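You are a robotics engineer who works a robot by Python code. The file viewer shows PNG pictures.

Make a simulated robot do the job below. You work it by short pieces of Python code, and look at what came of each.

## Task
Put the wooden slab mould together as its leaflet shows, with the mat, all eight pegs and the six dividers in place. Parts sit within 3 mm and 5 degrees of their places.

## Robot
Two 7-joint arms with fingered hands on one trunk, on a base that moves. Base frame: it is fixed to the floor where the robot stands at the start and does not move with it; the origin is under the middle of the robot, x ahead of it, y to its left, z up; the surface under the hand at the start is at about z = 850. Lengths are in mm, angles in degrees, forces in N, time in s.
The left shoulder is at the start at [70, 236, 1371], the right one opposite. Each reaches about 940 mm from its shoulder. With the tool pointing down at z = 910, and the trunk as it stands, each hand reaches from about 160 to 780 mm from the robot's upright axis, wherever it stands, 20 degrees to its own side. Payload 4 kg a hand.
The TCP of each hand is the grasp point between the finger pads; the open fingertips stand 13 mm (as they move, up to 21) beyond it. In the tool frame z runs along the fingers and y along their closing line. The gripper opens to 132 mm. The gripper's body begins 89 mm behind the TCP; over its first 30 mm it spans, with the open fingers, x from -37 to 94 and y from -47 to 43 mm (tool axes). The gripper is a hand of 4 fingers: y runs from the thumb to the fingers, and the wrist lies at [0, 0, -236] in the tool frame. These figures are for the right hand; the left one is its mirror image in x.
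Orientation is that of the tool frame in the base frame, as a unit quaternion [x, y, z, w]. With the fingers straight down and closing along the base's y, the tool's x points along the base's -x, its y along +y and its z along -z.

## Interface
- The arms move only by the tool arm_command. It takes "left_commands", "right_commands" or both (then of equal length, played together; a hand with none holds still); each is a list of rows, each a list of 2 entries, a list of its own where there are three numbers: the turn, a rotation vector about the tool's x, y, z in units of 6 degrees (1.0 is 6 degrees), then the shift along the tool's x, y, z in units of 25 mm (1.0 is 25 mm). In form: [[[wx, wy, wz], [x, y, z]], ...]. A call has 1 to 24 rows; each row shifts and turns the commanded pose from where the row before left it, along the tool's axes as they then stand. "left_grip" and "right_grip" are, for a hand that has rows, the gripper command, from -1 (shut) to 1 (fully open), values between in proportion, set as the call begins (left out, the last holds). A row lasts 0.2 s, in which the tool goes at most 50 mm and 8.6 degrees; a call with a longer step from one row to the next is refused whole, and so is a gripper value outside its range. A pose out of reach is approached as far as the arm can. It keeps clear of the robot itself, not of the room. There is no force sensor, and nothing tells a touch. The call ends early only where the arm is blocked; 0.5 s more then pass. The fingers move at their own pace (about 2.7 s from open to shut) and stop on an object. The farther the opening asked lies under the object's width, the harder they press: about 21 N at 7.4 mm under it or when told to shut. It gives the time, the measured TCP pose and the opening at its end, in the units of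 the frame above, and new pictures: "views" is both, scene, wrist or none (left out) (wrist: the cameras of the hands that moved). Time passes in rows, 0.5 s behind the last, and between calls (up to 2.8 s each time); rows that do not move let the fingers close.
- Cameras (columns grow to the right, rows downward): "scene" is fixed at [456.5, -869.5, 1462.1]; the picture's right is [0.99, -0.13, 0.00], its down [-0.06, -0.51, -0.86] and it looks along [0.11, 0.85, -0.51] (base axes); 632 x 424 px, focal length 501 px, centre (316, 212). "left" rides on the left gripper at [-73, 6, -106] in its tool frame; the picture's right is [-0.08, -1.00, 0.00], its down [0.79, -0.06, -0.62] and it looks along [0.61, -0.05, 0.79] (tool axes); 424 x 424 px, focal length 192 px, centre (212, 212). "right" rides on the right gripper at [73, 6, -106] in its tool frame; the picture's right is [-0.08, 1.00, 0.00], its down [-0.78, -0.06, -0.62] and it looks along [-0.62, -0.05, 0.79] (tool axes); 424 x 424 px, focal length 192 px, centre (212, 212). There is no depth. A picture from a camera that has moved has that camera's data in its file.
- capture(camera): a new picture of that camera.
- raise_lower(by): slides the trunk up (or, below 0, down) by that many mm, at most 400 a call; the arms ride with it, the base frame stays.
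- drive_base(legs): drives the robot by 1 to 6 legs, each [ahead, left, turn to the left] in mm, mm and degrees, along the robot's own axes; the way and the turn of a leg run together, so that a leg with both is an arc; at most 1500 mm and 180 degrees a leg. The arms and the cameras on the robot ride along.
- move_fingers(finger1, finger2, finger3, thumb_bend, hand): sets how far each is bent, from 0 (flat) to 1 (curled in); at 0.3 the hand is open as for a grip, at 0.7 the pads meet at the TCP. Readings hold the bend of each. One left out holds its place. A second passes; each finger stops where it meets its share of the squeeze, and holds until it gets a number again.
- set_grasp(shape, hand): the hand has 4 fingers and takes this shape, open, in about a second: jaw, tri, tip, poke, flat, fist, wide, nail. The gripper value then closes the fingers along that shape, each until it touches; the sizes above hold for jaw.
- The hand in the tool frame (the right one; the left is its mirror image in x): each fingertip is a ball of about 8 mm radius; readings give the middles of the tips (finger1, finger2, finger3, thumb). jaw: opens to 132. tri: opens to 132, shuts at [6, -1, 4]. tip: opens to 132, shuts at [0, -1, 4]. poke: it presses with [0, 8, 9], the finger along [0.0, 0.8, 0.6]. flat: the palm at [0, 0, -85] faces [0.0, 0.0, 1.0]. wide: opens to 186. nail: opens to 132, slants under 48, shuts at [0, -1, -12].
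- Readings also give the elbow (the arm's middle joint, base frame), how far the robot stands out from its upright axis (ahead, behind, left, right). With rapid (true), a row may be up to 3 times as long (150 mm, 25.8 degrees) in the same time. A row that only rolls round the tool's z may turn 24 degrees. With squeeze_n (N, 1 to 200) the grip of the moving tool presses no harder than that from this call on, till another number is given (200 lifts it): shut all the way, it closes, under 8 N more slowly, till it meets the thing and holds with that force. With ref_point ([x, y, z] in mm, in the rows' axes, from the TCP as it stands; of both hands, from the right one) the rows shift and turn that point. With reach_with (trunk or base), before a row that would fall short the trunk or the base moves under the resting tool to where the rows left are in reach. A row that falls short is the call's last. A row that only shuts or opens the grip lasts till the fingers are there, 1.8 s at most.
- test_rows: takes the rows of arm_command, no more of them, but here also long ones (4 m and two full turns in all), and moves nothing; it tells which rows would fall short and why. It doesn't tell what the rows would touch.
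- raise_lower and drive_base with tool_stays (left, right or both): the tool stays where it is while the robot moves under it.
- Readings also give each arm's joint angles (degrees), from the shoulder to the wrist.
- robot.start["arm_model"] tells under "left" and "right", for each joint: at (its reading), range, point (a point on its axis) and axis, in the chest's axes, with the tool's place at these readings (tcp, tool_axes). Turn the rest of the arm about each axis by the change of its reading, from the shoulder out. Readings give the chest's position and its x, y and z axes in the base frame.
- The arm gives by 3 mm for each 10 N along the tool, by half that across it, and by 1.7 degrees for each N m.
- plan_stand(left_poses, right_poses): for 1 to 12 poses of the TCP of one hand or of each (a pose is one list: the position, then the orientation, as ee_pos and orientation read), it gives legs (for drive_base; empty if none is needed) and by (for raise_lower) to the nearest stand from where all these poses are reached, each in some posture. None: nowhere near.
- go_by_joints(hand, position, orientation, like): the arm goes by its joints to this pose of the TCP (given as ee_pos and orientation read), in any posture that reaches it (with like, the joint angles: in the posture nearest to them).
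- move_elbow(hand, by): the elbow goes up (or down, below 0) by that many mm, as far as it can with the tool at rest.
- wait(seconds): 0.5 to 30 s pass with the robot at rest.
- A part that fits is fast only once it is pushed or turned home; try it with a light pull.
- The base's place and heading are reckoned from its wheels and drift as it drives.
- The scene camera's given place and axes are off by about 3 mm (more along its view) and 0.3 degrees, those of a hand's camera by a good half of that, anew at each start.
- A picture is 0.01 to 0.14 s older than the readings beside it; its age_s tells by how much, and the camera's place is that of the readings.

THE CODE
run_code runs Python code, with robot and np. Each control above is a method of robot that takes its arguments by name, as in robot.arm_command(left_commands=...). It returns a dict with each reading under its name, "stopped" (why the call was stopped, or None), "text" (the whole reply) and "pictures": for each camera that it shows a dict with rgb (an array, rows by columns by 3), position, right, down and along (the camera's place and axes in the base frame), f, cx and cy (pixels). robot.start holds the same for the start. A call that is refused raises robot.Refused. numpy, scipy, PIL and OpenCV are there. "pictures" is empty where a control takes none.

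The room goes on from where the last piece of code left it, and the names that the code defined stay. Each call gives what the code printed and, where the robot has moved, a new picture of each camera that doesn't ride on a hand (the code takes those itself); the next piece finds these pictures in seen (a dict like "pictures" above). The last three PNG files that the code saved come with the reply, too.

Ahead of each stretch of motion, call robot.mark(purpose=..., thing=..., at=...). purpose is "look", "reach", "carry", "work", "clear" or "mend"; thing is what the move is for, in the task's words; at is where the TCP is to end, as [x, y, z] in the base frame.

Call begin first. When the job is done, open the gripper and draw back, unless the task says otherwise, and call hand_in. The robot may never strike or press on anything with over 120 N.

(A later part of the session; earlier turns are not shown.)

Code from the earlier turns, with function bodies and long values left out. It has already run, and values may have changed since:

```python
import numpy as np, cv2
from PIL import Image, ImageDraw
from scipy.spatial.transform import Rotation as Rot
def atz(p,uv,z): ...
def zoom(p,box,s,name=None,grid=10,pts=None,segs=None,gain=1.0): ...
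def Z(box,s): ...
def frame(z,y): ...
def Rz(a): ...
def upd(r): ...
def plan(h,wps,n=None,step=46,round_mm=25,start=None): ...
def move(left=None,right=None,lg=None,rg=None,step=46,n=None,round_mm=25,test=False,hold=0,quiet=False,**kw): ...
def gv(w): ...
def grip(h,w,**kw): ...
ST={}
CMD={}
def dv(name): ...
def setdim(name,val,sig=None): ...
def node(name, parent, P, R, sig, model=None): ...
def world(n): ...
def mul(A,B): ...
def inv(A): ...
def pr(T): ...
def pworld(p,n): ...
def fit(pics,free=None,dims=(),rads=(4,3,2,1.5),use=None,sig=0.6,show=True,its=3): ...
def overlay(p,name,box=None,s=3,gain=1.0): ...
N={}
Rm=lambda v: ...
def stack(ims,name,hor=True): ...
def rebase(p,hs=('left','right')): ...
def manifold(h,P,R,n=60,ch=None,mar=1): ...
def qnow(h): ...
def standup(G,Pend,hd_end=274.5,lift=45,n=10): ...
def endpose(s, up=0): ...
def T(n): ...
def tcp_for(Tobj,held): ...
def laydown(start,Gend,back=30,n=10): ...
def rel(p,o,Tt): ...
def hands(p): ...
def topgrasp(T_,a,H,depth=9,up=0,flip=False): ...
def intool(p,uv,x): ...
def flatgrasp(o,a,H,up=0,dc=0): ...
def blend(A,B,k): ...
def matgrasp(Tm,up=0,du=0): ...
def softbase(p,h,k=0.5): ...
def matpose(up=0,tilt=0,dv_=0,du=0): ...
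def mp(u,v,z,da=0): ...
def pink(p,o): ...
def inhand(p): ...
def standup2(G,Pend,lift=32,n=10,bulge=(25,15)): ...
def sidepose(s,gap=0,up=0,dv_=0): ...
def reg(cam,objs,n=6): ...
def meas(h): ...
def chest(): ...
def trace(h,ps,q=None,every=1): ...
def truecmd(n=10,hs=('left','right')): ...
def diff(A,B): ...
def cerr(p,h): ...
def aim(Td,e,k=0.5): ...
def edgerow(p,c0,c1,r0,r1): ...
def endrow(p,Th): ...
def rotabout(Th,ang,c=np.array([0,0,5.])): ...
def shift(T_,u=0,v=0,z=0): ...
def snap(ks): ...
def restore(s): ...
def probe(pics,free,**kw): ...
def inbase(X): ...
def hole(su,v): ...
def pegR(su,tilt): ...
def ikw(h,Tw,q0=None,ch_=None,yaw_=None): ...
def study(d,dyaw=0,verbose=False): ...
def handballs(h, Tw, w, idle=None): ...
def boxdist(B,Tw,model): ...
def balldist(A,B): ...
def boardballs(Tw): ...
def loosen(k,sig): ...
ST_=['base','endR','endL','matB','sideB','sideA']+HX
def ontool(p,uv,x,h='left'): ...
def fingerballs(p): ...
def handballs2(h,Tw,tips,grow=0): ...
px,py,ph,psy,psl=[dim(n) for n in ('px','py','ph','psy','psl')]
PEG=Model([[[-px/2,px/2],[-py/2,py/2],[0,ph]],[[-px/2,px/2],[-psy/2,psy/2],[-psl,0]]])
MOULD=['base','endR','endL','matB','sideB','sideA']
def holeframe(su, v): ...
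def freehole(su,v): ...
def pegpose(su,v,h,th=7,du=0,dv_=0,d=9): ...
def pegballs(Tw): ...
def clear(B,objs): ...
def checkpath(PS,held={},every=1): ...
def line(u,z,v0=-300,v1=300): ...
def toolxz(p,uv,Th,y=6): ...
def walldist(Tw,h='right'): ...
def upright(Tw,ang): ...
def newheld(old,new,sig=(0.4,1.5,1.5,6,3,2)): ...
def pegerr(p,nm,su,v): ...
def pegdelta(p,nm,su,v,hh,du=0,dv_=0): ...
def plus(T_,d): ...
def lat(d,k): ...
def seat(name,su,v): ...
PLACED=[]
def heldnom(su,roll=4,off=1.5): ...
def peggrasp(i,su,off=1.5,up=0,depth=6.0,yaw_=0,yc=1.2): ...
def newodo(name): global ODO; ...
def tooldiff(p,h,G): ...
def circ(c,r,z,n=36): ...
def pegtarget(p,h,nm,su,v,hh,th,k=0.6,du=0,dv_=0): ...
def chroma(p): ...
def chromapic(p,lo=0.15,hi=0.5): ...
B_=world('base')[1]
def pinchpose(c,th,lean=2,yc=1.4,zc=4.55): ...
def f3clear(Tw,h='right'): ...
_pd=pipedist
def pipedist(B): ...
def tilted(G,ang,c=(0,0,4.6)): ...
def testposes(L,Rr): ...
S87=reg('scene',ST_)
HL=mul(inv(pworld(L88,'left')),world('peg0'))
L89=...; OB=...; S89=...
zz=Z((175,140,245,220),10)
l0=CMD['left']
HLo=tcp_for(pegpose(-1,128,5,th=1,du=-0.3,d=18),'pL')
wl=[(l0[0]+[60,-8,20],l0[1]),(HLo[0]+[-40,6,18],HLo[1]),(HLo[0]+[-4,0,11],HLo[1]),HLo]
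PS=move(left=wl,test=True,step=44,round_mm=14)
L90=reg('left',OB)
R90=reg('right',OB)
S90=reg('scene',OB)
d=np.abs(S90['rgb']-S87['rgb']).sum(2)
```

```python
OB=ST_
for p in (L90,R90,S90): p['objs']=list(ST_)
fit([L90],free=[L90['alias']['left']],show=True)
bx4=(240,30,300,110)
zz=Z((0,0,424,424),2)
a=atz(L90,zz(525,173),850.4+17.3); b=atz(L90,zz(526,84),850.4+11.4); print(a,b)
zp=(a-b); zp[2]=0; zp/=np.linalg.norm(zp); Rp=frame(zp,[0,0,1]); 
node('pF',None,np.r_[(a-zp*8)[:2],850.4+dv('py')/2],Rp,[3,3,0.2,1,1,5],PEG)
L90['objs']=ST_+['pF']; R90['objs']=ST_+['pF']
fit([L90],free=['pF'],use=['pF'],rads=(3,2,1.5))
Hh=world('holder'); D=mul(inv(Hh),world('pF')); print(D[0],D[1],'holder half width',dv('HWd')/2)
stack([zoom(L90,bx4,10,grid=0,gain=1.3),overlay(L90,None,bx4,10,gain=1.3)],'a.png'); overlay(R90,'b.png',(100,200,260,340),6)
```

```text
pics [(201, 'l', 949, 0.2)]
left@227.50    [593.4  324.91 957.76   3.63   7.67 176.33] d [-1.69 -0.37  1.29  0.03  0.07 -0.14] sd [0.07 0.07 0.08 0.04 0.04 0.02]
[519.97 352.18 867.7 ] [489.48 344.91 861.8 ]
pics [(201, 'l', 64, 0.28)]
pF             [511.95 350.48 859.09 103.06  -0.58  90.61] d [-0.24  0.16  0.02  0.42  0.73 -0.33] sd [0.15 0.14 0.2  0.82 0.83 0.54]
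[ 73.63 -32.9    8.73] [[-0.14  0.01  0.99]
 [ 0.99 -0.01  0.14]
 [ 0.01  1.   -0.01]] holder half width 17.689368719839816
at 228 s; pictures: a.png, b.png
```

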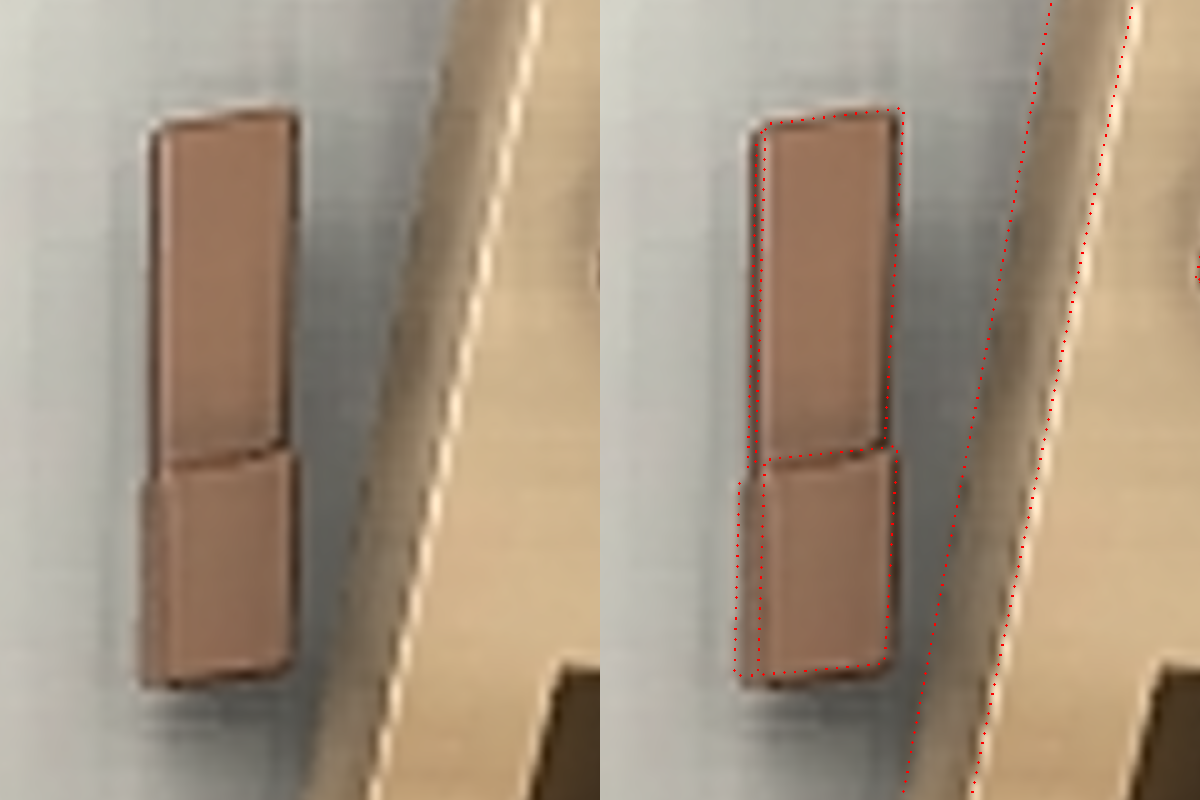

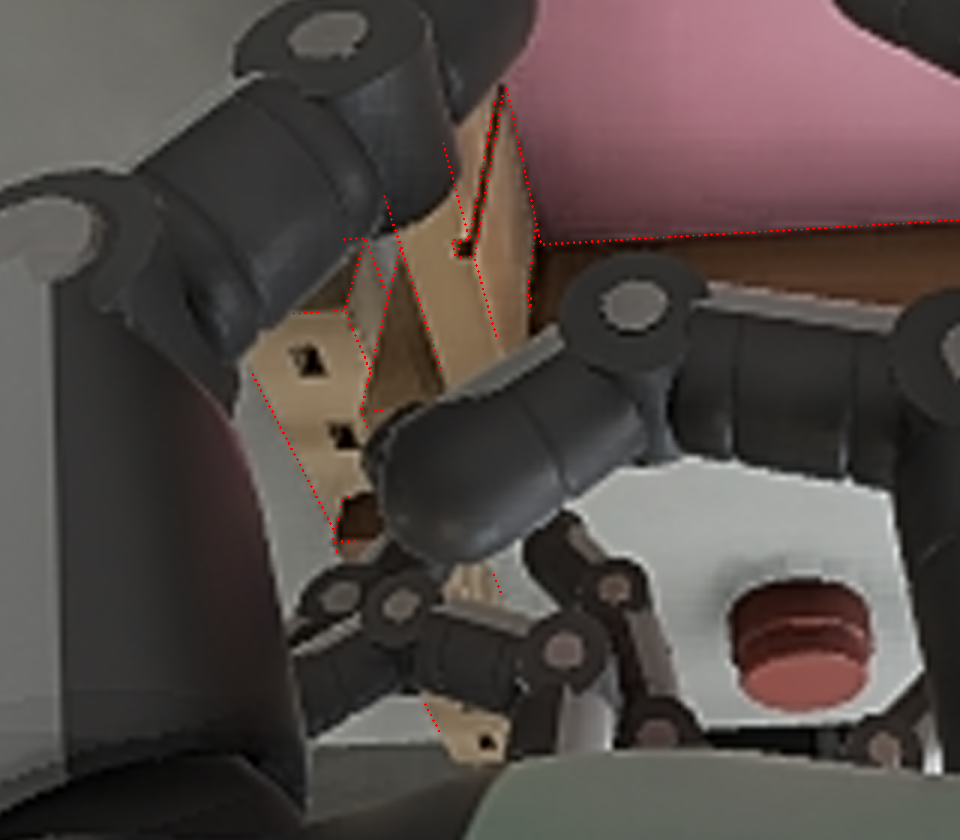

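```python
def tiptips(w): return [[-23,103,-13.5],[0,w/2+8,5],[23,103,-13.5],[0,-w/2-10,3.7]]
def capdist(B): return _pd(B,c=(360,232),r=31,top=882.)
def tabledist(B): return (B[:,2]-B[:,3]).min()-850.4
def rep(h,Tw,tips,objs=None,q0=None):
    B=handballs2(h,Tw,tips); objs=objs or ST_
    print(np.round(Tw[0]),[clear(B[i*18:i*18+18],objs) for i in range(4)],'body',clear(B[72:],objs),'table %.1f cap %.0f pipe %.0f'%(tabledist(B),capdist(B),pipedist(B)),ikw(h,Tw,q0))
PF=world('pF'); zp=PF[1][:,2].copy(); zp[2]=0; zp/=np.linalg.norm(zp); side=np.cross([0,0,1],zp)   # side points to the holder
mid=PF[0]+zp*(dv('ph')-dv('psl'))/2
def axrot(ax,ang): return Rot.from_rotvec(np.array(ax,float)/np.linalg.norm(ax)*np.radians(ang)).as_matrix()
Ra=axrot(zp,15)@frame([0,0,-1],-zp); print(Ra[:,2]@side)
c=mid-side*1.5; c[2]=850.4+9.5
GA=(c-Ra@[0,-0.5,4.35],Ra)
rep('left',GA,tiptips(52)); rep('left',GA,tiptips(39))
dS=np.array([-12,-36,0.])
rep('left',plus(GA,dS),tiptips(52))
PF2=plus(PF,dS)
for al in (25,35):
    Rb=axrot(side,al)@frame([0,0,-1],-side); c=PF2[0]+zp*9; c[2]=850.4+10
    GB=(c-Rb@[0,-0.5,4.35],Rb); print('al',al,Rb[:,2]@zp); rep('left',GB,tiptips(26))
    Hb=mul(inv(GB),PF2); print(pr(Hb))
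    for flip in (0,180):
        for hh in (5,-8):
            Tp=pegpose(-1,128,hh,th=0); Tp=(Tp[0],Tp[1]@Rz(flip)); Tw=mul(Tp,inv(Hb)); print('   y.u %.1f'%(Tw[1][:,1]@B_[:,0]),end=' '); rep('left',Tw,tiptips(9),q0=[46,53,-85,87,-12,60,39])
```

```text
0.25881904510252074
[509. 347. 864.] ['holder 6.8', 'holder 13.8', 'holder 50.0', 'holder 3.3'] body endL 50.2 table 0.9 cap 47 pipe 115 ([82, -9, -136, 96, -60, -7, 20], 0.0)
[509. 347. 864.] ['holder 6.8', 'holder 12.9', 'holder 50.0', 'holder 4.2'] body endL 50.2 table 0.9 cap 47 pipe 115 ([82, -9, -136, 96, -60, -7, 20], 0.0)
[497. 311. 864.] ['holder 41.0', 'holder 48.5', 'holder 84.8', 'endL 14.2'] body endL 64.4 table 0.9 cap 13 pipe 79 ([81, -14, -135, 93, -62, -5, 23], 0.0)
al 25 -0.4226182617406994
[511. 316. 864.] ['endL 52.5', 'endL 30.2', 'base 12.4', 'holder -1.2'] body sideA 19.3 table 1.4 cap 121 pipe 49 ([71, 8, -117, 82, -63, 10, 79], 0.0)
[  -7.6    -0.5     9.34  -90.24    0.53 -114.39]
   y.u -1.0 [596. 328. 955.] ['peg5 45.2', 'sideA 22.5', 'peg5 91.2', 'sideA 14.6'] body holder 56.3 table 60.6 cap 145 pipe 162 ([62, 44, -112, 94, -7, 30, -48], 0.0)
   y.u -1.0 [596. 328. 942.] ['peg5 33.3', 'sideA 14.2', 'peg5 79.2', 'sideA 1.6'] body holder 48.1 table 47.6 cap 141 pipe 161 ([61, 43, -114, 92, -5, 31, -48], 0.0)
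   y.u 1.0 [598. 317. 955.] ['endL 15.2', 'sideA 15.3', 'endL 43.7', 'sideA 22.4'] body sideA -16.4 table 59.9 cap 182 pipe 51 ([36, -20, -80, 33, 0, -112, 54], 100.6)
   y.u 1.0 [598. 317. 942.] ['endL 13.0', 'sideA 2.3', 'endL 30.7', 'sideA 14.2'] body sideA -16.3 table 46.9 cap 177 pipe 44 ([36, -20, -80, 33, 0, -112, 54], 91.1)
al 35 -0.573576436351046
[511. 317. 864.] ['endL 37.8', 'endL 17.0', 'endL 2.9', 'holder -2.3'] body sideA -1.2 table 1.3 cap 126 pipe 51 ([70, 3, -119, 69, -66, 25, 70], 0.0)
[  -6.62   -0.5    10.59  -90.33    0.48 -124.39]
   y.u -1.0 [596. 327. 956.] ['peg5 49.3', 'sideA 22.5', 'endL 94.3', 'sideA 14.7'] body holder 76.0 table 85.2 cap 148 pipe 157 ([66, 45, -111, 100, -16, 18, -46], 0.0)
   y.u -1.0 [596. 327. 943.] ['peg5 38.2', 'sideA 14.2', 'peg5 84.2', 'sideA 1.7'] body holder 66.0 table 72.2 cap 143 pipe 156 ([65, 43, -113, 98, -14, 19, -47], 0.0)
   y.u 1.0 [598. 317. 956.] ['endL 19.1', 'sideA 15.2', 'endL 44.4', 'sideA 22.5'] body sideA 5.2 table 84.4 cap 186 pipe 68 ([36, -20, -74, 37, 1, -112, 53], 87.3)
   y.u 1.0 [598. 317. 943.] ['endL 15.0', 'sideA 2.2', 'endL 31.4', 'sideA 14.3'] body sideA -7.7 table 71.4 cap 180 pipe 63 ([35, -20, -75, 36, 1, -112, 53], 76.9)
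at 228 s; pictures: none, as the robot has not moved
```

```python
def moved(T_,d,ang,c): return c+Rz(ang)@(T_[0]-c)+d,Rz(ang)@T_[1]
dS=np.array([-10,-46,0.]); ang=-10
GA2=moved(GA,dS,ang,mid); PF2=moved(PF,dS,ang,mid)
rep('left',GA2,tiptips(54))
def headgrasp(Tp,al=25,up=0):
    zp=Tp[1][:,2].copy(); zp[2]=0; zp/=np.linalg.norm(zp); side=np.cross([0,0,1],zp)
    Rb=axrot(side,al)@frame([0,0,-1],-side); c=Tp[0]+zp*9; c[2]=850.4+10+up
    return c-Rb@[0,-0.5,4.35],Rb
rep('left',headgrasp(PF2),tiptips(28))
l0=CMD['left']; GAh=plus(GA,[0,-3,42])
wl=[(l0[0]+[-25,0,8],blend(l0,GAh,0.1)[1]),(GAh[0]+[12,-4,42],blend(l0,GAh,0.92)[1]),GAh]
ps=plan('left',wl,None,40,15)
for T_ in ps[::2]+[ps[-1]]: rep('left',T_,tiptips(132))
move(left=wl,test=True,step=40,round_mm=15);
```

```text
[498. 301. 864.] ['holder 33.0', 'holder 52.6', 'holder 77.1', 'endL 21.4'] body endL 71.2 table 0.9 cap 14 pipe 69 ([82, -18, -136, 93, -61, -6, 16], 0.0)
[513. 304. 864.] ['endL 61.5', 'endL 43.7', 'sideA 23.3', 'holder 10.7'] body sideA 18.1 table 1.4 cap 108 pipe 36 ([72, 1, -119, 78, -65, 13, 71], 0.0)
[586. 324. 961.] ['sideA 60.9', 'sideA 29.5', 'sideA 40.2', 'sideA 47.0'] body sideA 114.0 table 93.3 cap 197 pipe 77 ([85, 12, -114, 98, -64, 0, 77], 0.0)
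[565. 326. 965.] ['sideA 93.0', 'sideA 58.5', 'sideA 55.6', 'sideA 51.8'] body sideA 118.7 table 98.5 cap 162 pipe 70 ([87, 10, -115, 101, -66, 1, 70], 0.0)
[555. 329. 961.] ['sideA 115.0', 'endL 77.8', 'sideA 77.3', 'sideA 47.0'] body sideA 116.1 table 96.2 cap 136 pipe 65 ([88, 7, -118, 101, -66, 2, 60], 0.0)
[545. 332. 958.] ['endL 122.9', 'endL 87.4', 'sideA 99.1', 'sideA 39.7'] body sideA 114.2 table 93.7 cap 116 pipe 71 ([89, 4, -120, 101, -67, 2, 50], 0.0)
[536. 335. 954.] ['peg4 107.1', 'peg4 91.8', 'sideA 115.4', 'sideA 30.2'] body sideA 113.6 table 90.5 cap 104 pipe 90 ([90, 1, -122, 102, -67, 1, 41], 0.0)
[526. 338. 950.] ['peg3 85.8', 'peg4 73.4', 'peg4 110.4', 'sideA 19.3'] body sideA 114.6 table 86.6 cap 90 pipe 115 ([90, -2, -125, 104, -68, 0, 32], 0.0)
[513. 343. 921.] ['peg3 47.7', 'peg4 42.5', 'peg3 74.8', 'sideA 7.5'] body endL 96.4 table 57.6 cap 62 pipe 128 ([88, -6, -129, 103, -66, -4, 24], 0.0)
[509. 344. 906.] ['peg3 33.5', 'holder 29.9', 'holder 62.2', 'sideA 9.1'] body endL 85.2 table 42.9 cap 53 pipe 124 ([87, -7, -131, 102, -64, -5, 22], 0.0)
14 rows: every row is in reach
left fingertips at the last pose, as now bent (base frame): [[402.0, 339.0, 925.0], [491.0, 342.0, 901.0], [536.0, 316.0, 942.0], [523.0, 348.0, 903.0]]
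at 228 s; pictures: scene
```

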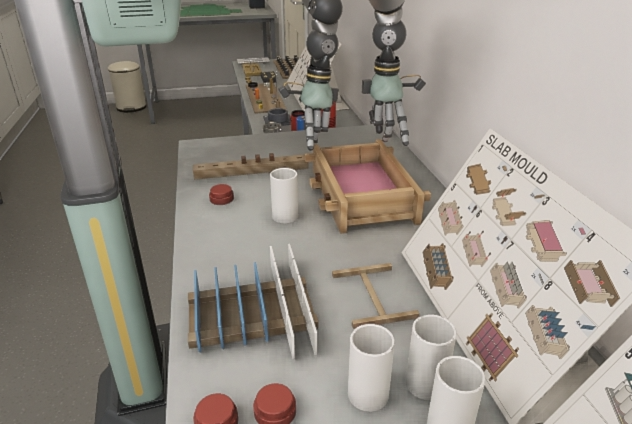

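```python
robot.mark(purpose='mend',thing='fallen peg',at=GA[0].tolist())
r=upd(robot.set_grasp(shape='tip',hand='left')); print(r['stopped'],ST['left_bend'],ST['left_fingertips'],ST['left_gripper_width'])
move(left=wl,step=40,round_mm=15,lg=gv(54))
print(ST['left_bend'],ST['left_fingertips'],ST['left_gripper_width'])
OB=ST_+['pF']
L91=reg('left',OB); S91=reg('scene',OB)
fit([L91],free=[L91['alias']['left']],show=True,use=ST_)
loosen('pF',[1,1,0.2,1,1,3]); fit([L90,L91],free=['pF'],use=['pF'])
print(cerr(L91,'left'))
overlay(L91,'a.png',(0,0,424,340),3)
```

```text
None [0.0, 0.31, 0.04, 0.31] [[-23.2, 102.5, -13.0], [-0.5, 71.5, 6.7], [23.3, 99.1, -9.9], [0.4, -72.5, 4.6]] 130.8
left pos [508.24 344.03 904.6 ] err [-0.26  0.05 -1.5 ] rot [0.02 0.23 0.09] w 54.2 q [86, -6, -129, 102, -67, -6, 22]
[0.01, 0.54, 0.01, 0.53] [[-23.2, 101.4, -11.6], [0.2, 34.4, 5.0], [23.0, 103.3, -12.5], [-0.2, -36.7, 2.9]] 54.2
pics [(204, 'l', 917, 0.24)]
left@232.10    [507.08 344.36 906.23 -76.83  15.16 179.96] d [-1.04 -0.27  1.21  0.07 -0.16 -0.02] sd [0.06 0.03 0.07 0.05 0.05 0.01]
pics [(201, 'l', 55, 0.26), (204, 'l', 54, 0.23)]
pF             [511.91 350.42 859.16 103.53  -1.19  91.58] d [-0.04 -0.06  0.07  0.37  1.09  0.49] sd [0.12 0.1  0.18 0.71 0.75 0.39]
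[-0.48  0.    0.13  0.14  0.08  0.06]
at 232 s; pictures: scene, a.png
```

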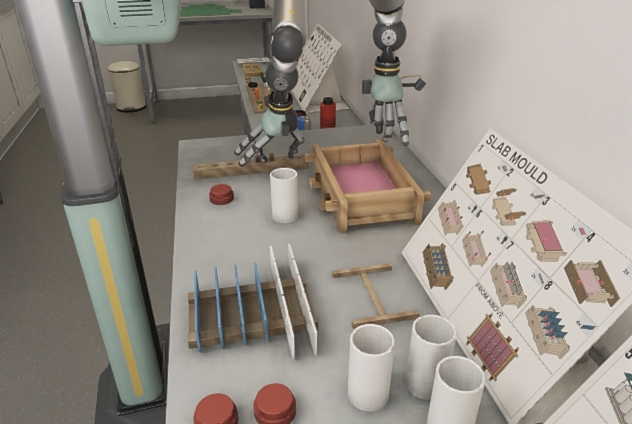

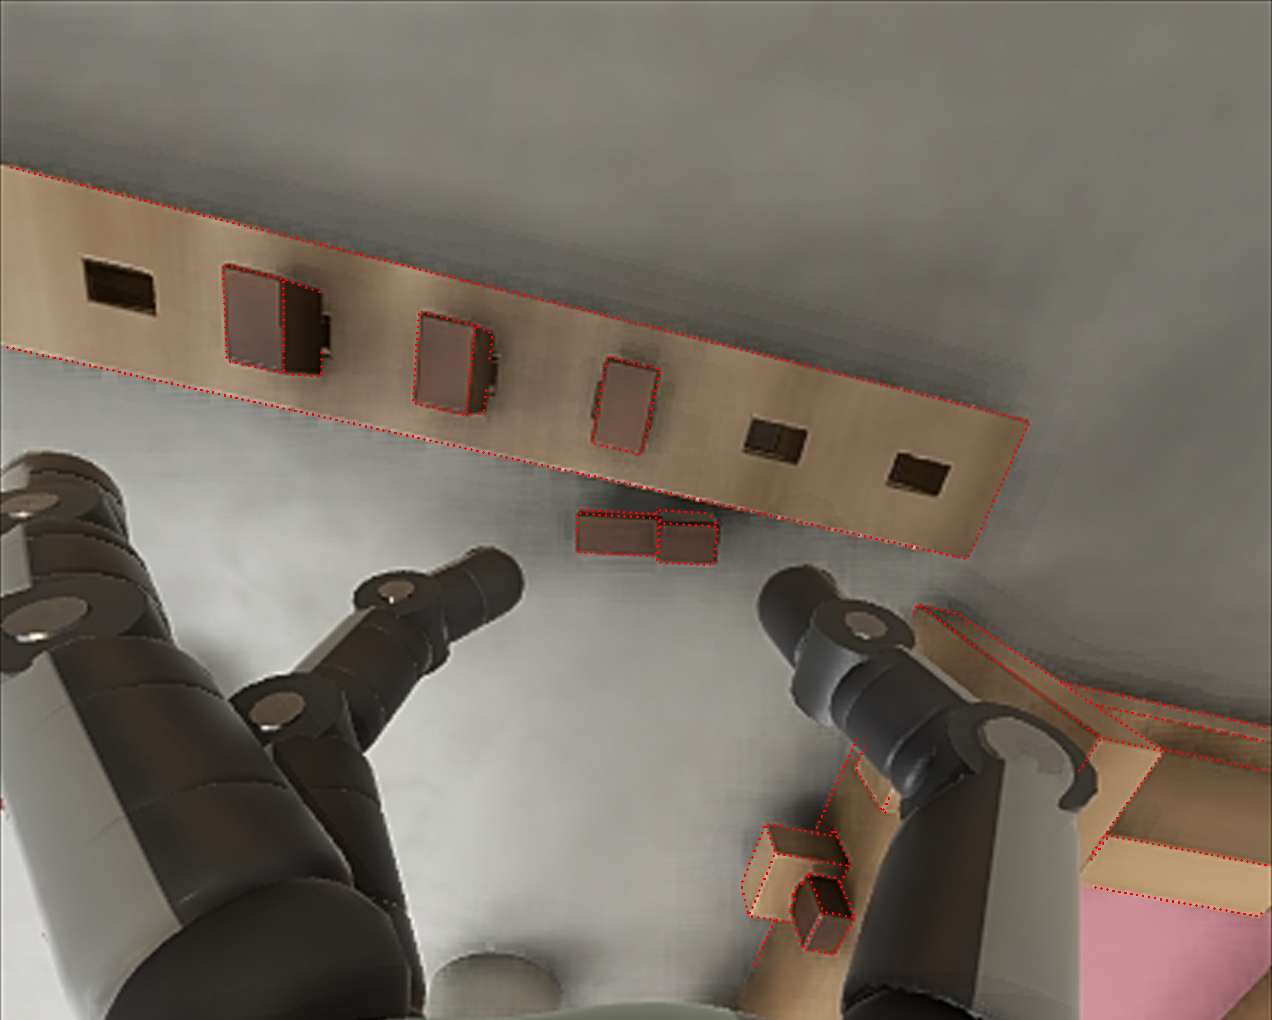

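```python
ga=aim(GA,cerr(L91,'left'),0.6)
move(left=[plus(ga,[0,-2,18]),ga],n=5,round_mm=6)
L92=reg('left',OB); fit([L92],free=[L92['alias']['left']],show=True,use=ST_)
Th=pworld(L92,'left'); print(diff(Th,GA)); PF=world('pF')
print([PF[1].T@(Th[0]+Th[1]@np.array(t_)-PF[0]) for t_ in ST['left_fingertips']])
overlay(L92,'a.png',(120,120,300,260),6)
```

```text
left pos [507.04 345.73 865.  ] err [-1.75 -1.25  0.98] rot [0.13 0.12 0.11] w 54.2 q [79, -6, -130, 96, -67, -10, 18]
pics [(206, 'l', 875, 0.36)]
left@233.50    [ 506.37  345.48  865.35  -76.87   15.18 -179.98] d [-0.3  -0.31  0.15  0.14 -0.14 -0.07] sd [0.04 0.02 0.05 0.06 0.04 0.01]
[-1.19 -1.87  1.25  0.18  0.02  0.  ]
[array([  16.56,   20.13, -107.55]), array([ -2.67,   0.25, -40.12]), array([ -28.47,    9.77, -109.53]), array([-3.75,  4.7 , 30.98])]
at 234 s; pictures: scene, a.png
```

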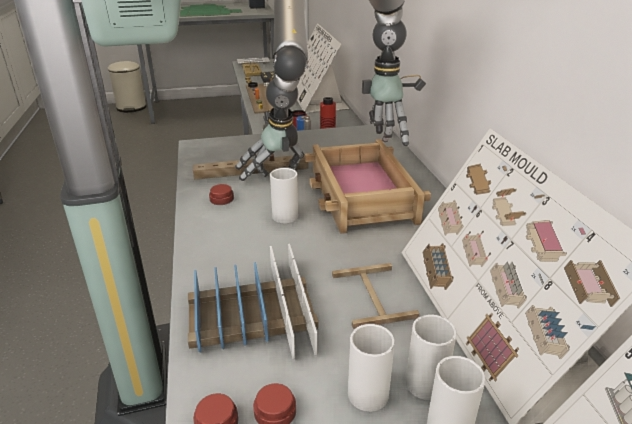

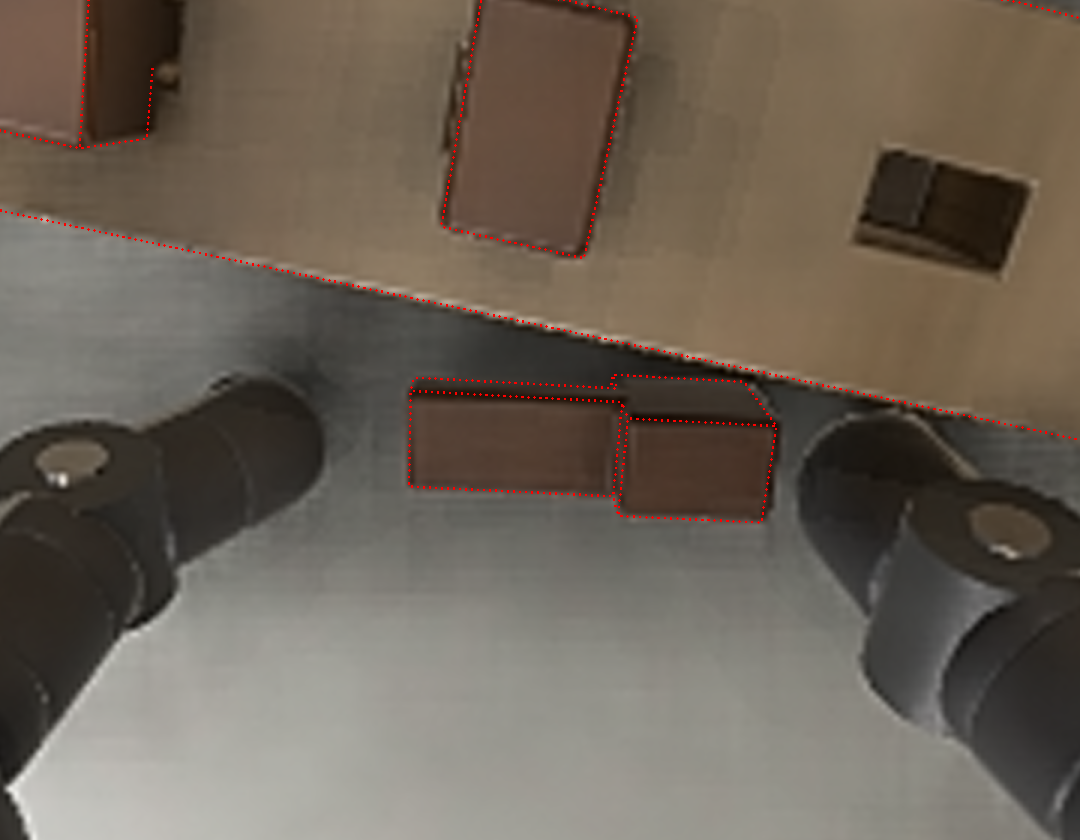

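```python
move(left=[plus(CMD['left'],side*1.7+zp*1.0+[0,0,-0.9])],n=1)
grip('left',0,squeeze_n=8)
L93=reg('left',OB); fit([L93],free=[L93['alias']['left']],show=True,use=ST_)
loosen('pF',[2,2,1,5,5,8]); fit([L93],free=['pF'],use=['pF'])
print(ST['left_bend']); overlay(L93,'a.png',(120,120,300,260),6)
```

```text
left pos [509.44 345.73 863.8 ] err [ 0.06 -3.14  0.68] rot [-0.12  0.17  0.12] w 53.9 q [79, -6, -130, 96, -67, -10, 17]
left pos [510.95 348.72 864.7 ] err [ 1.56 -0.14  1.58] rot [ 0.   -0.22  0.07] w 44.9 q [79, -6, -130, 96, -67, -11, 17]
  tips [[-23.2, 101.4, -11.6], [0.0, 30.0, 5.3], [23.0, 103.3, -12.5], [-0.2, -31.5, 3.8]]
pics [(207, 'l', 872, 0.37)]
left@234.90    [ 508.85  348.09  865.57  -76.85   14.97 -179.6 ] d [-1.22 -0.56  0.88  0.11 -0.14 -0.05] sd [0.04 0.03 0.05 0.06 0.04 0.02]
pics [(207, 'l', 98, 0.32)]
pF             [512.5  350.68 859.45 104.87  -3.65  91.47] d [0.59 0.26 0.29 2.42 0.49 1.33] sd [0.25 0.24 0.68 1.13 2.64 0.95]
[0.01, 0.57, 0.01, 0.56]
at 235 s; pictures: scene, a.png
```

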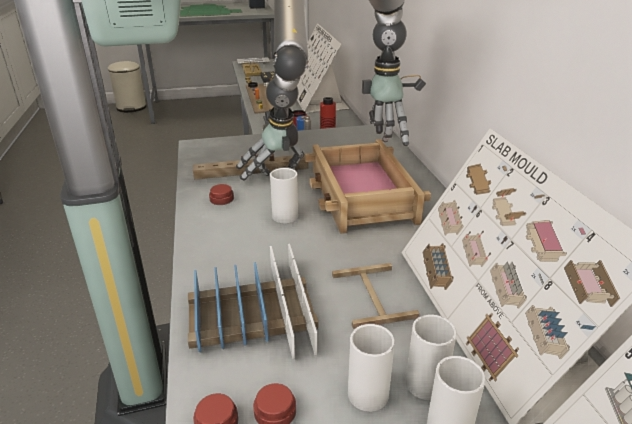

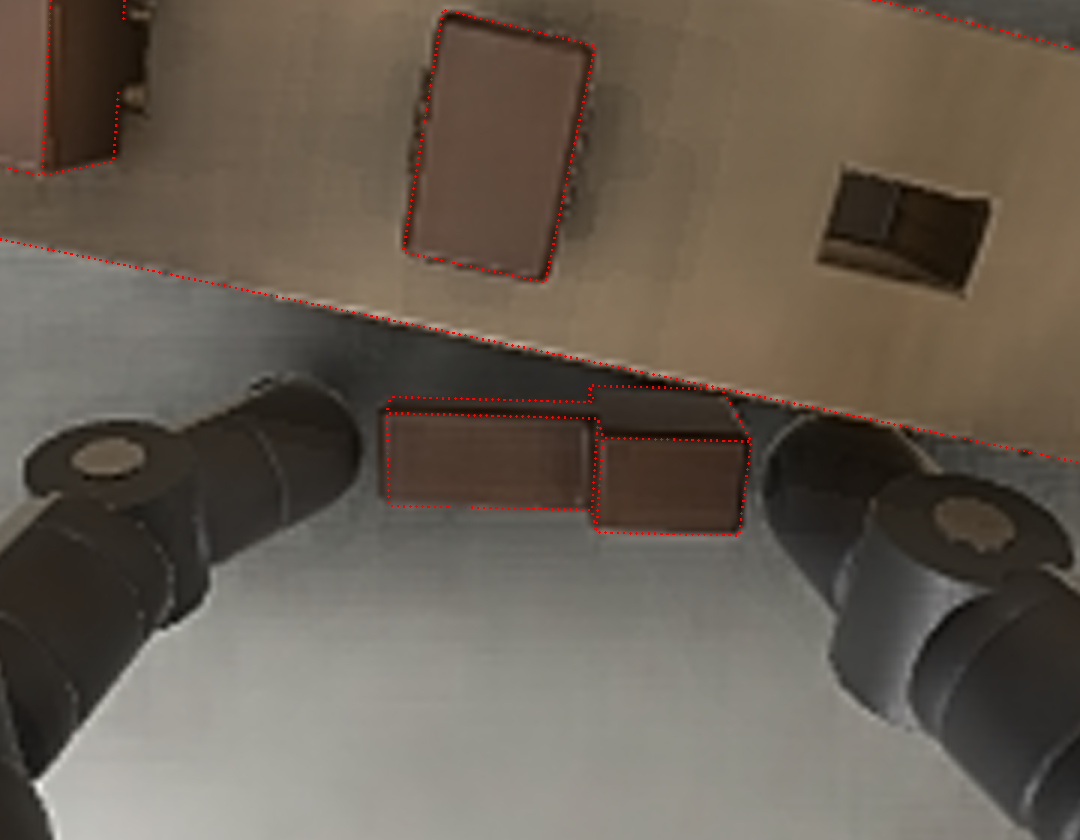

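```python
r=upd(robot.wait(seconds=0.8)); print(ST['left_bend'],ST['left_fingertips'],ST['left_gripper_width'])
L94=reg('left',OB); fit([L94],free=[L94['alias']['left']],show=True,use=ST_)
loosen('pF',[2,2,1,5,5,8]); fit([L94],free=['pF'],use=['pF'])
overlay(L94,'a.png',(120,120,300,260),6)
```

```text
[0.06, 0.6, 0.06, 0.58] [[-22.7, 99.0, -9.1], [0.4, 25.3, 5.5], [23.1, 97.8, -8.6], [-0.4, -27.8, 3.9]] 38.4
pics [(208, 'l', 861, 0.36)]
left@235.70    [ 508.43  348.33  865.34  -76.85   15.   -179.67] d [-1.25 -0.55  0.97  0.12 -0.18 -0.05] sd [0.04 0.03 0.05 0.06 0.04 0.02]
pics [(208, 'l', 82, 0.28)]
pF             [513.16 350.43 858.77 105.16  -3.24  89.24] d [ 0.66 -0.26 -0.68  0.17 -2.25  0.15] sd [0.39 0.31 0.84 1.31 2.83 1.08]
at 236 s; pictures: scene, a.png
```

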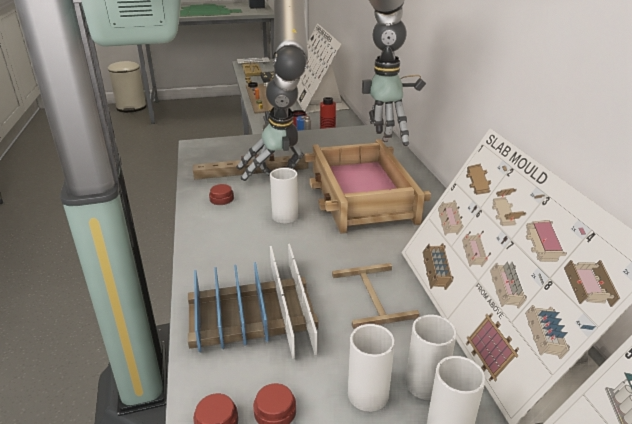

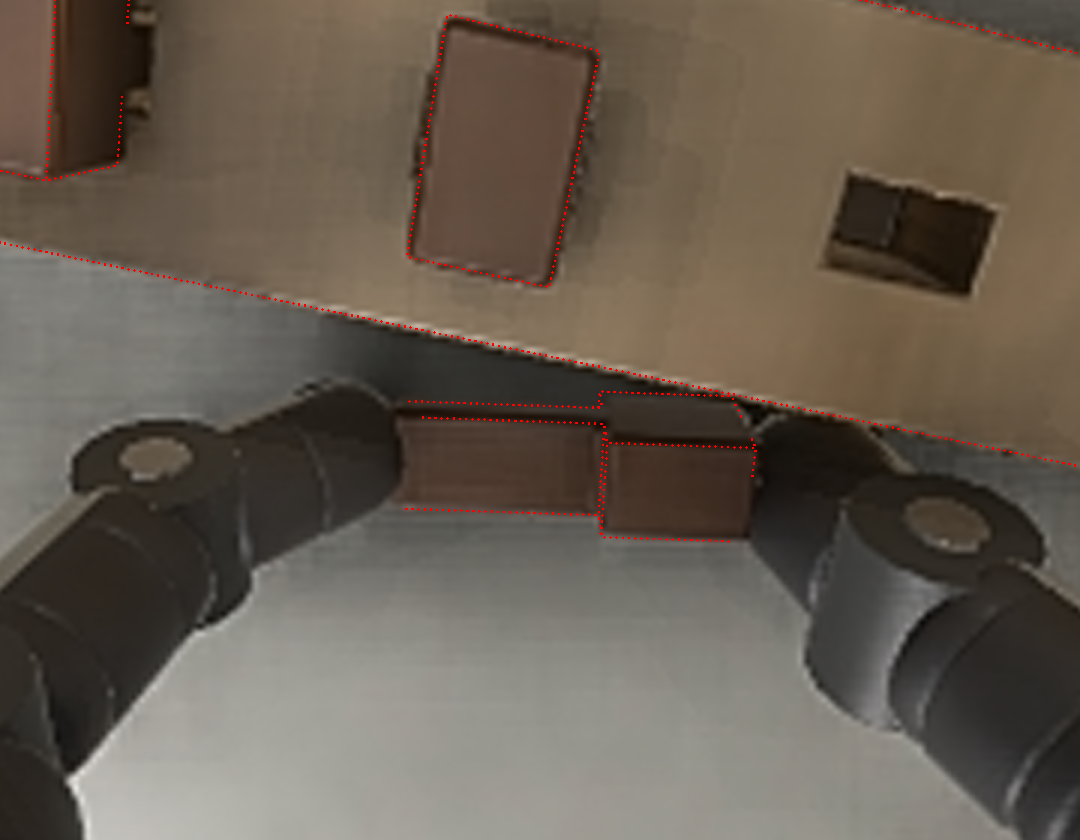

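```python
Hp=mul(inv(pworld(L94,'left')),world('pF'))
c0_=CMD['left']; end=moved(c0_,dS,-12,mid)
move(left=[plus(c0_,[0,-2,4]),plus(end,[0,3,4]),plus(end,[0,0,0.3])],n=7,round_mm=4)
print(ST['left_bend'],ST['left_fingertips'])
L95=reg('left',ST_); fit([L95],free=[L95['alias']['left']],show=True,use=ST_)
Tn=mul(pworld(L95,'left'),Hp); node('pF',None,Tn[0],Tn[1],[2,2,2,5,5,8],PEG); L95['objs']=OB
fit([L95],free=['pF'],use=['pF'])
overlay(L95,'a.png',(120,120,300,260),6)
```

```text
left pos [498.6  300.54 865.1 ] err [-0.59 -2.14  1.68] rot [0.05 0.02 0.22] w 38.0 q [76, -12, -128, 93, -71, -13, 11]
[0.17, 0.59, 0.16, 0.58] [[-23.2, 88.3, -2.0], [0.2, 25.2, 5.1], [22.4, 88.1, -2.3], [-0.4, -29.3, 4.6]]
pics [(209, 'l', 928, 0.29)]
left@237.60    [ 497.64  301.89  866.02  -88.66   15.15 -179.87] d [-0.53  0.16  0.9   0.13 -0.03  0.01] sd [0.04 0.02 0.07 0.05 0.04 0.02]
pics [(209, 'l', 90, 0.18)]
pF             [502.62 302.95 858.17  92.15  -2.32  90.57] d [-0.11 -0.24 -1.27 -1.13  1.08 -1.18] sd [0.32 0.35 1.06 0.92 2.46 0.87]
at 238 s; pictures: scene, a.png
```

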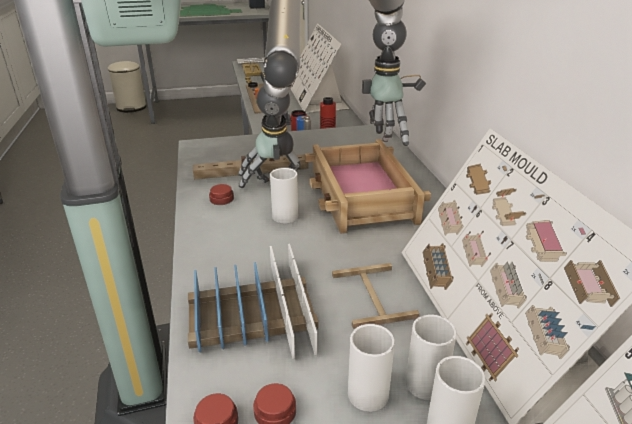

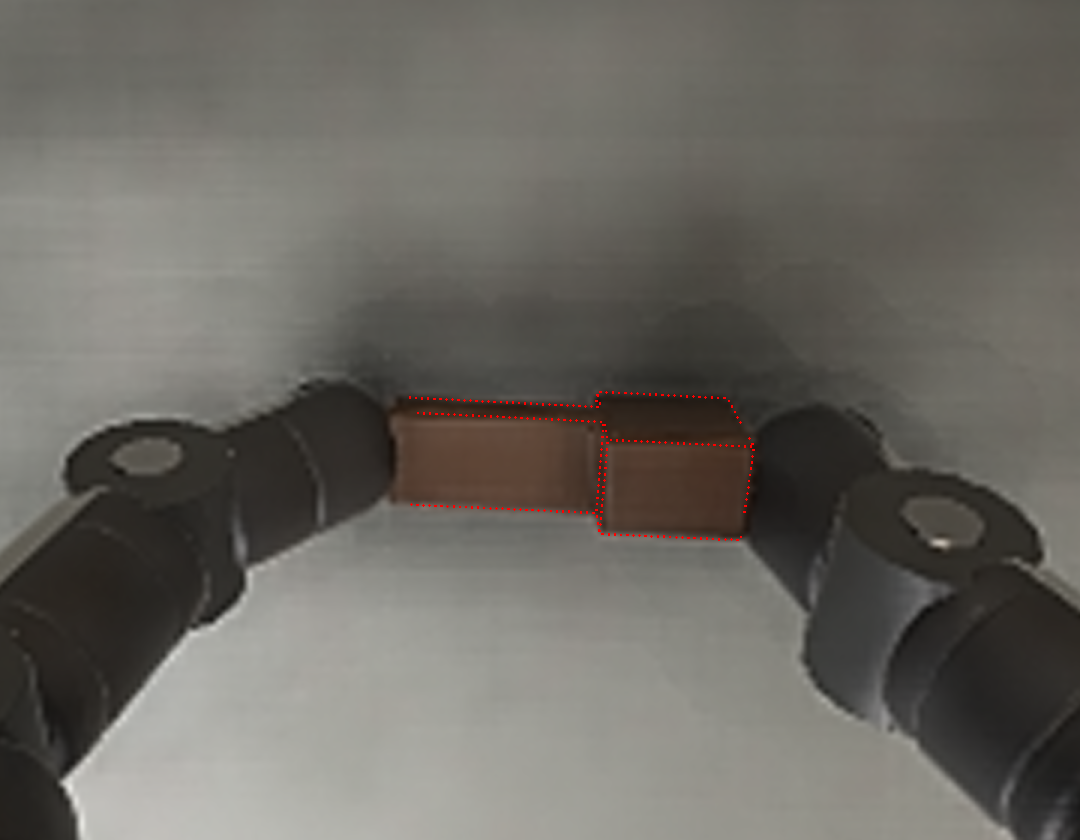

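```python
grip('left',52); print(ST['left_bend'])
L96=reg('left',OB); fit([L96],free=[L96['alias']['left']],show=False,use=ST_)
P_,R_=T('pF'); zp=R_[:,2].copy(); zp[2]=0; zp/=np.linalg.norm(zp)
node('pF',None,np.r_[P_[:2],850.4+dv('py')/2],frame(zp,[0,0,1]),[2,2,0.05,0.2,0.2,5],PEG)
fit([L96],free=['pF'],use=['pF'])
overlay(L96,'a.png',(120,120,300,260),6)
GB=headgrasp(world('pF')); GBh=plus(GB,[0,0,26]); l0=CMD['left']
wl=[plus(l0,[0,0,26]),(0.5*(l0[0]+GB[0])+[0,0,36],blend(l0,GB,0.5)[1]),plus(GB,[0,0,32]),GBh]
ps=plan('left',wl,None,40,10)
for T_ in ps[::2]+[ps[-1],GB]: rep('left',T_,tiptips(50 if T_ is not GB else 28),objs=OB)
move(left=wl,test=True,step=40,round_mm=10);
```

```text
left pos [499.3  300.53 864.5 ] err [ 0.11 -2.14  1.08] rot [-0.04  0.11  0.15] w 56.9 q [76, -12, -128, 93, -71, -13, 11]
  tips [[-23.0, 100.4, -9.3], [0.1, 36.6, 5.3], [23.1, 101.8, -12.0], [-0.5, -38.4, 2.9]]
[0.02, 0.53, 0.02, 0.52]
pics [(210, 'l', 80, 0.21)]
pF             [501.64 302.84 859.07  92.12  -0.04  90.02] d [-0.98 -0.11  0.    0.04  0.02 -0.05] sd [0.15 0.08 0.05 0.2  0.2  0.36]
[499. 303. 879.] ['holder 32.5', 'pF 9.2', 'holder 72.2', 'pF 9.0'] body endL 80.4 table 15.6 cap 18 pipe 75 ([77, -11, -127, 94, -72, -13, 11], 0.0)
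[501. 303. 892.] ['holder 57.1', 'pF 19.8', 'pF 80.3', 'endL 16.4'] body endL 84.2 table 28.2 cap 19 pipe 78 ([77, -10, -124, 93, -74, -8, 18], 0.0)
[503. 303. 895.] ['holder 80.9', 'pF 22.7', 'pF 83.6', 'endL 14.4'] body sideA 77.3 table 30.8 cap 29 pipe 79 ([76, -8, -121, 89, -76, -4, 26], 0.0)
[505. 303. 898.] ['pF 88.9', 'pF 27.1', 'pF 88.2', 'endL 16.2'] body sideA 70.8 table 33.6 cap 40 pipe 66 ([75, -7, -118, 86, -77, -1, 34], 0.0)
[507. 303. 900.] ['pF 91.8', 'pF 30.4', 'sideA 79.9', 'endL 21.7'] body sideA 64.3 table 35.2 cap 49 pipe 54 ([74, -4, -116, 84, -78, 2, 42], 0.0)
[508. 303. 898.] ['pF 94.4', 'pF 29.1', 'sideA 65.2', 'holder 26.1'] body sideA 57.1 table 34.4 cap 65 pipe 37 ([72, -2, -113, 81, -78, 4, 50], 0.0)
[510. 303. 897.] ['endL 92.3', 'pF 28.9', 'sideA 52.2', 'holder 23.1'] body sideA 51.2 table 33.8 cap 86 pipe 33 ([70, 1, -110, 80, -78, 5, 59], 0.0)
[512. 303. 897.] ['endL 85.3', 'pF 28.9', 'sideA 40.8', 'holder 21.8'] body sideA 47.0 table 33.4 cap 107 pipe 37 ([69, 4, -107, 80, -77, 5, 67], 0.0)
[512. 303. 890.] ['endL 79.5', 'pF 25.2', 'sideA 35.2', 'holder 18.1'] body sideA 40.9 table 27.4 cap 110 pipe 36 ([68, 5, -107, 79, -77, 5, 68], 0.0)
[512. 303. 864.] ['endL 62.9', 'pF 8.9', 'sideA 24.3', 'pF 8.7'] body sideA 18.4 table 1.4 cap 106 pipe 36 ([65, 3, -108, 74, -75, 4, 65], 0.0)
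16 rows: every row is in reach
left fingertips at the last pose, as now bent (base frame): [[498.0, 202.0, 909.0], [511.0, 267.0, 886.0], [541.0, 202.0, 891.0], [509.0, 341.0, 887.0]]
at 239 s; pictures: scene, a.png
```

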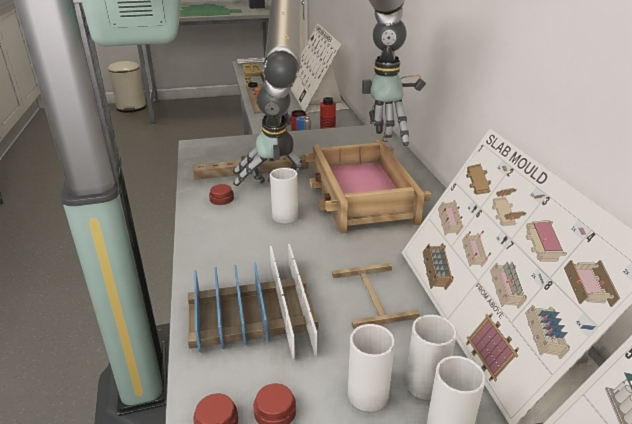

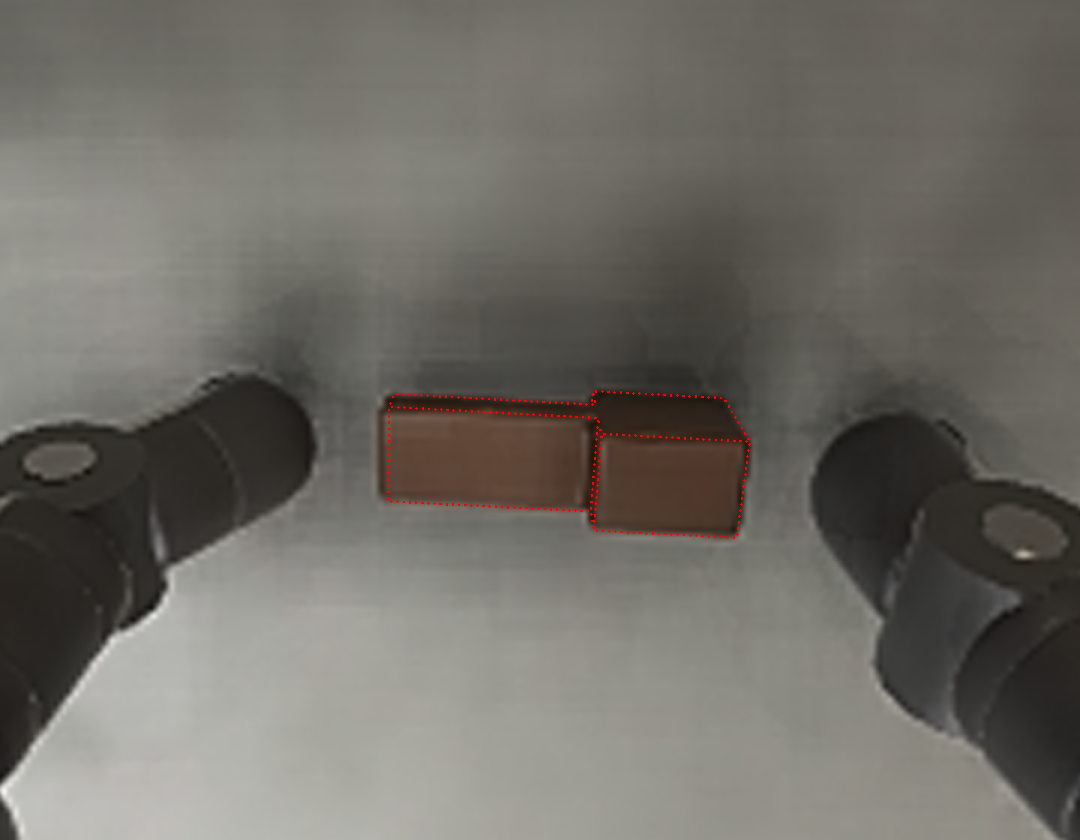

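```python
import inspect
robot.mark(purpose='mend',thing='fallen peg: regrip by its head',at=GB[0].round().tolist())
move(left=wl,step=40,round_mm=10,lg=gv(28))
L97=reg('left',OB)
fit([L97],free=hands(L97)[:1])
print(cerr(L97,'left'))
overlay(L97,'a.png',s=2)
```

```text
left pos [514.1  302.02 892.2 ] err [ 1.62 -0.72  1.86] rot [ 0.08  0.07 -0.19] w 27.1 q [75, 3, -116, 83, -69, 12, 73]
pics [(211, 'l', 696, 0.35)]
left@242.70    [ 511.74  303.    892.31    1.97   25.   -179.95] d [-1.68 -0.29  0.54 -0.05 -0.09 -0.04] sd [0.08 0.06 0.09 0.07 0.06 0.03]
[ 0.16 -0.12  1.97  0.05  0.   -0.21]
at 243 s; pictures: scene, a.png
```

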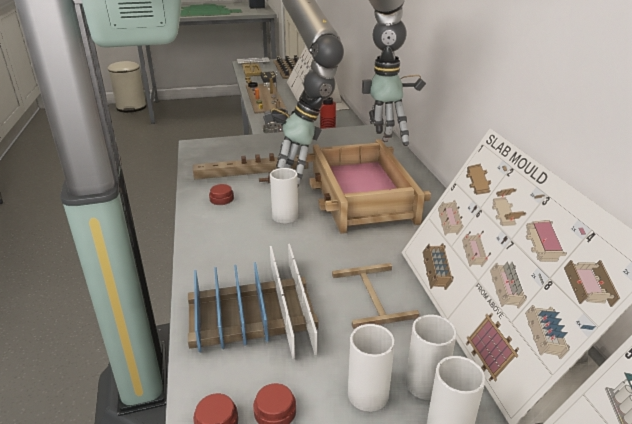

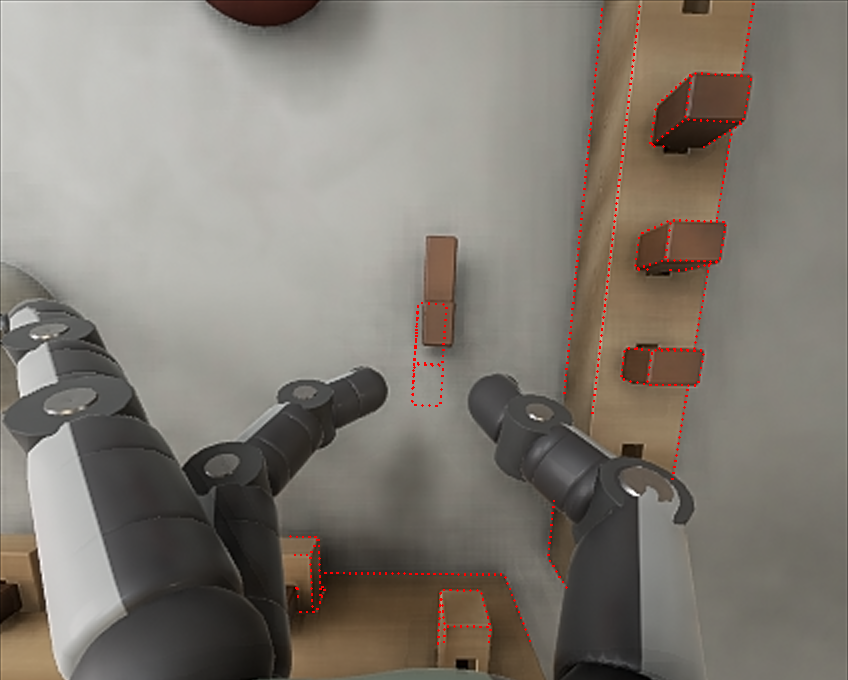

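```python
P0,R0_=world('pF')
print(N['pF']['parent'] if 'parent' in N['pF'] else N['pF'].keys(), dv('psl'),dv('ph'))
zoom(L97,(190,105,250,190),10,'a.png')
a=atz(L97,(441/2,238/2),850.4+14); b=atz(L97,(438/2,345/2),850.4+17.3); c=atz(L97,(439/2,302/2),850.4+17.3); print(a,b,c)
```

```text
None 23.340422432839667 16.04733745271452
[454.91 302.41 864.4 ] [493.65 305.45 867.7 ] [477.85 304.04 867.7 ]
at 243 s; pictures: a.png
```

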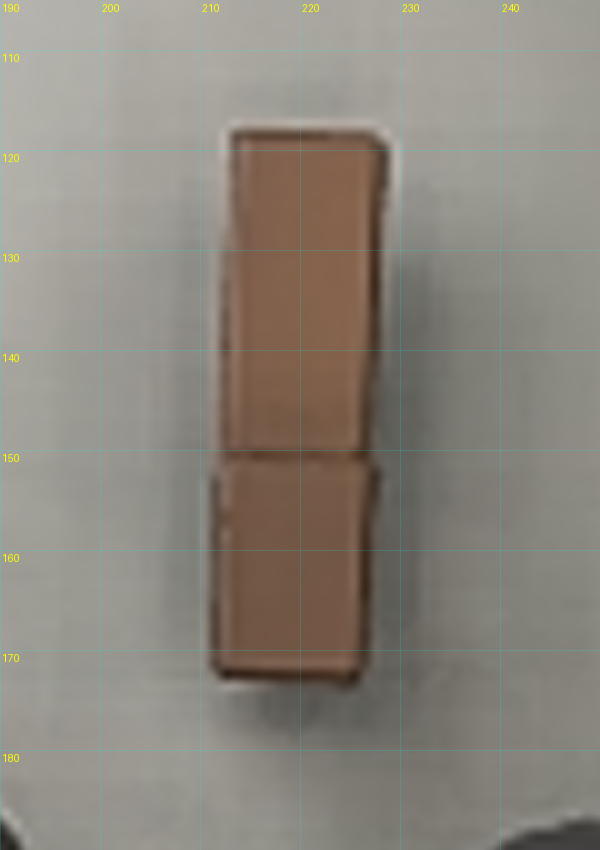

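```python
P0,R0_=world('pF')
print(N['pF']['sig'])
N['pF']['P']=np.array([477.85,304.04,859.07]); N['pF']['R']=Rz(2.5)@R0_
loosen('pF',[3,3,0.3,3,3,3]) 
print(N['pF']['R'])
fit([L97],free=['pF'],rads=(2,1.5,1.2))
print(world('pF'))
overlay(L97,'a.png',box=(190,105,250,190),s=10)
```

```text
[2.   2.   0.05 0.2  0.2  5.  ]
[[-0.08  0.    1.  ]
 [ 1.   -0.    0.08]
 [ 0.    1.   -0.  ]]
pics [(211, 'l', 779, 0.33)]
pF             [476.99 303.84 859.09  93.36  -1.24  91.25] d [-0.86 -0.2   0.02  1.11  1.32 -1.25] sd [0.15 0.07 0.29 0.69 1.27 0.34]
(array([476.99, 303.84, 859.09]), array([[-0.06,  0.02,  1.  ],
       [ 1.  , -0.02,  0.06],
       [ 0.02,  1.  , -0.02]]))
at 243 s; pictures: a.png
```

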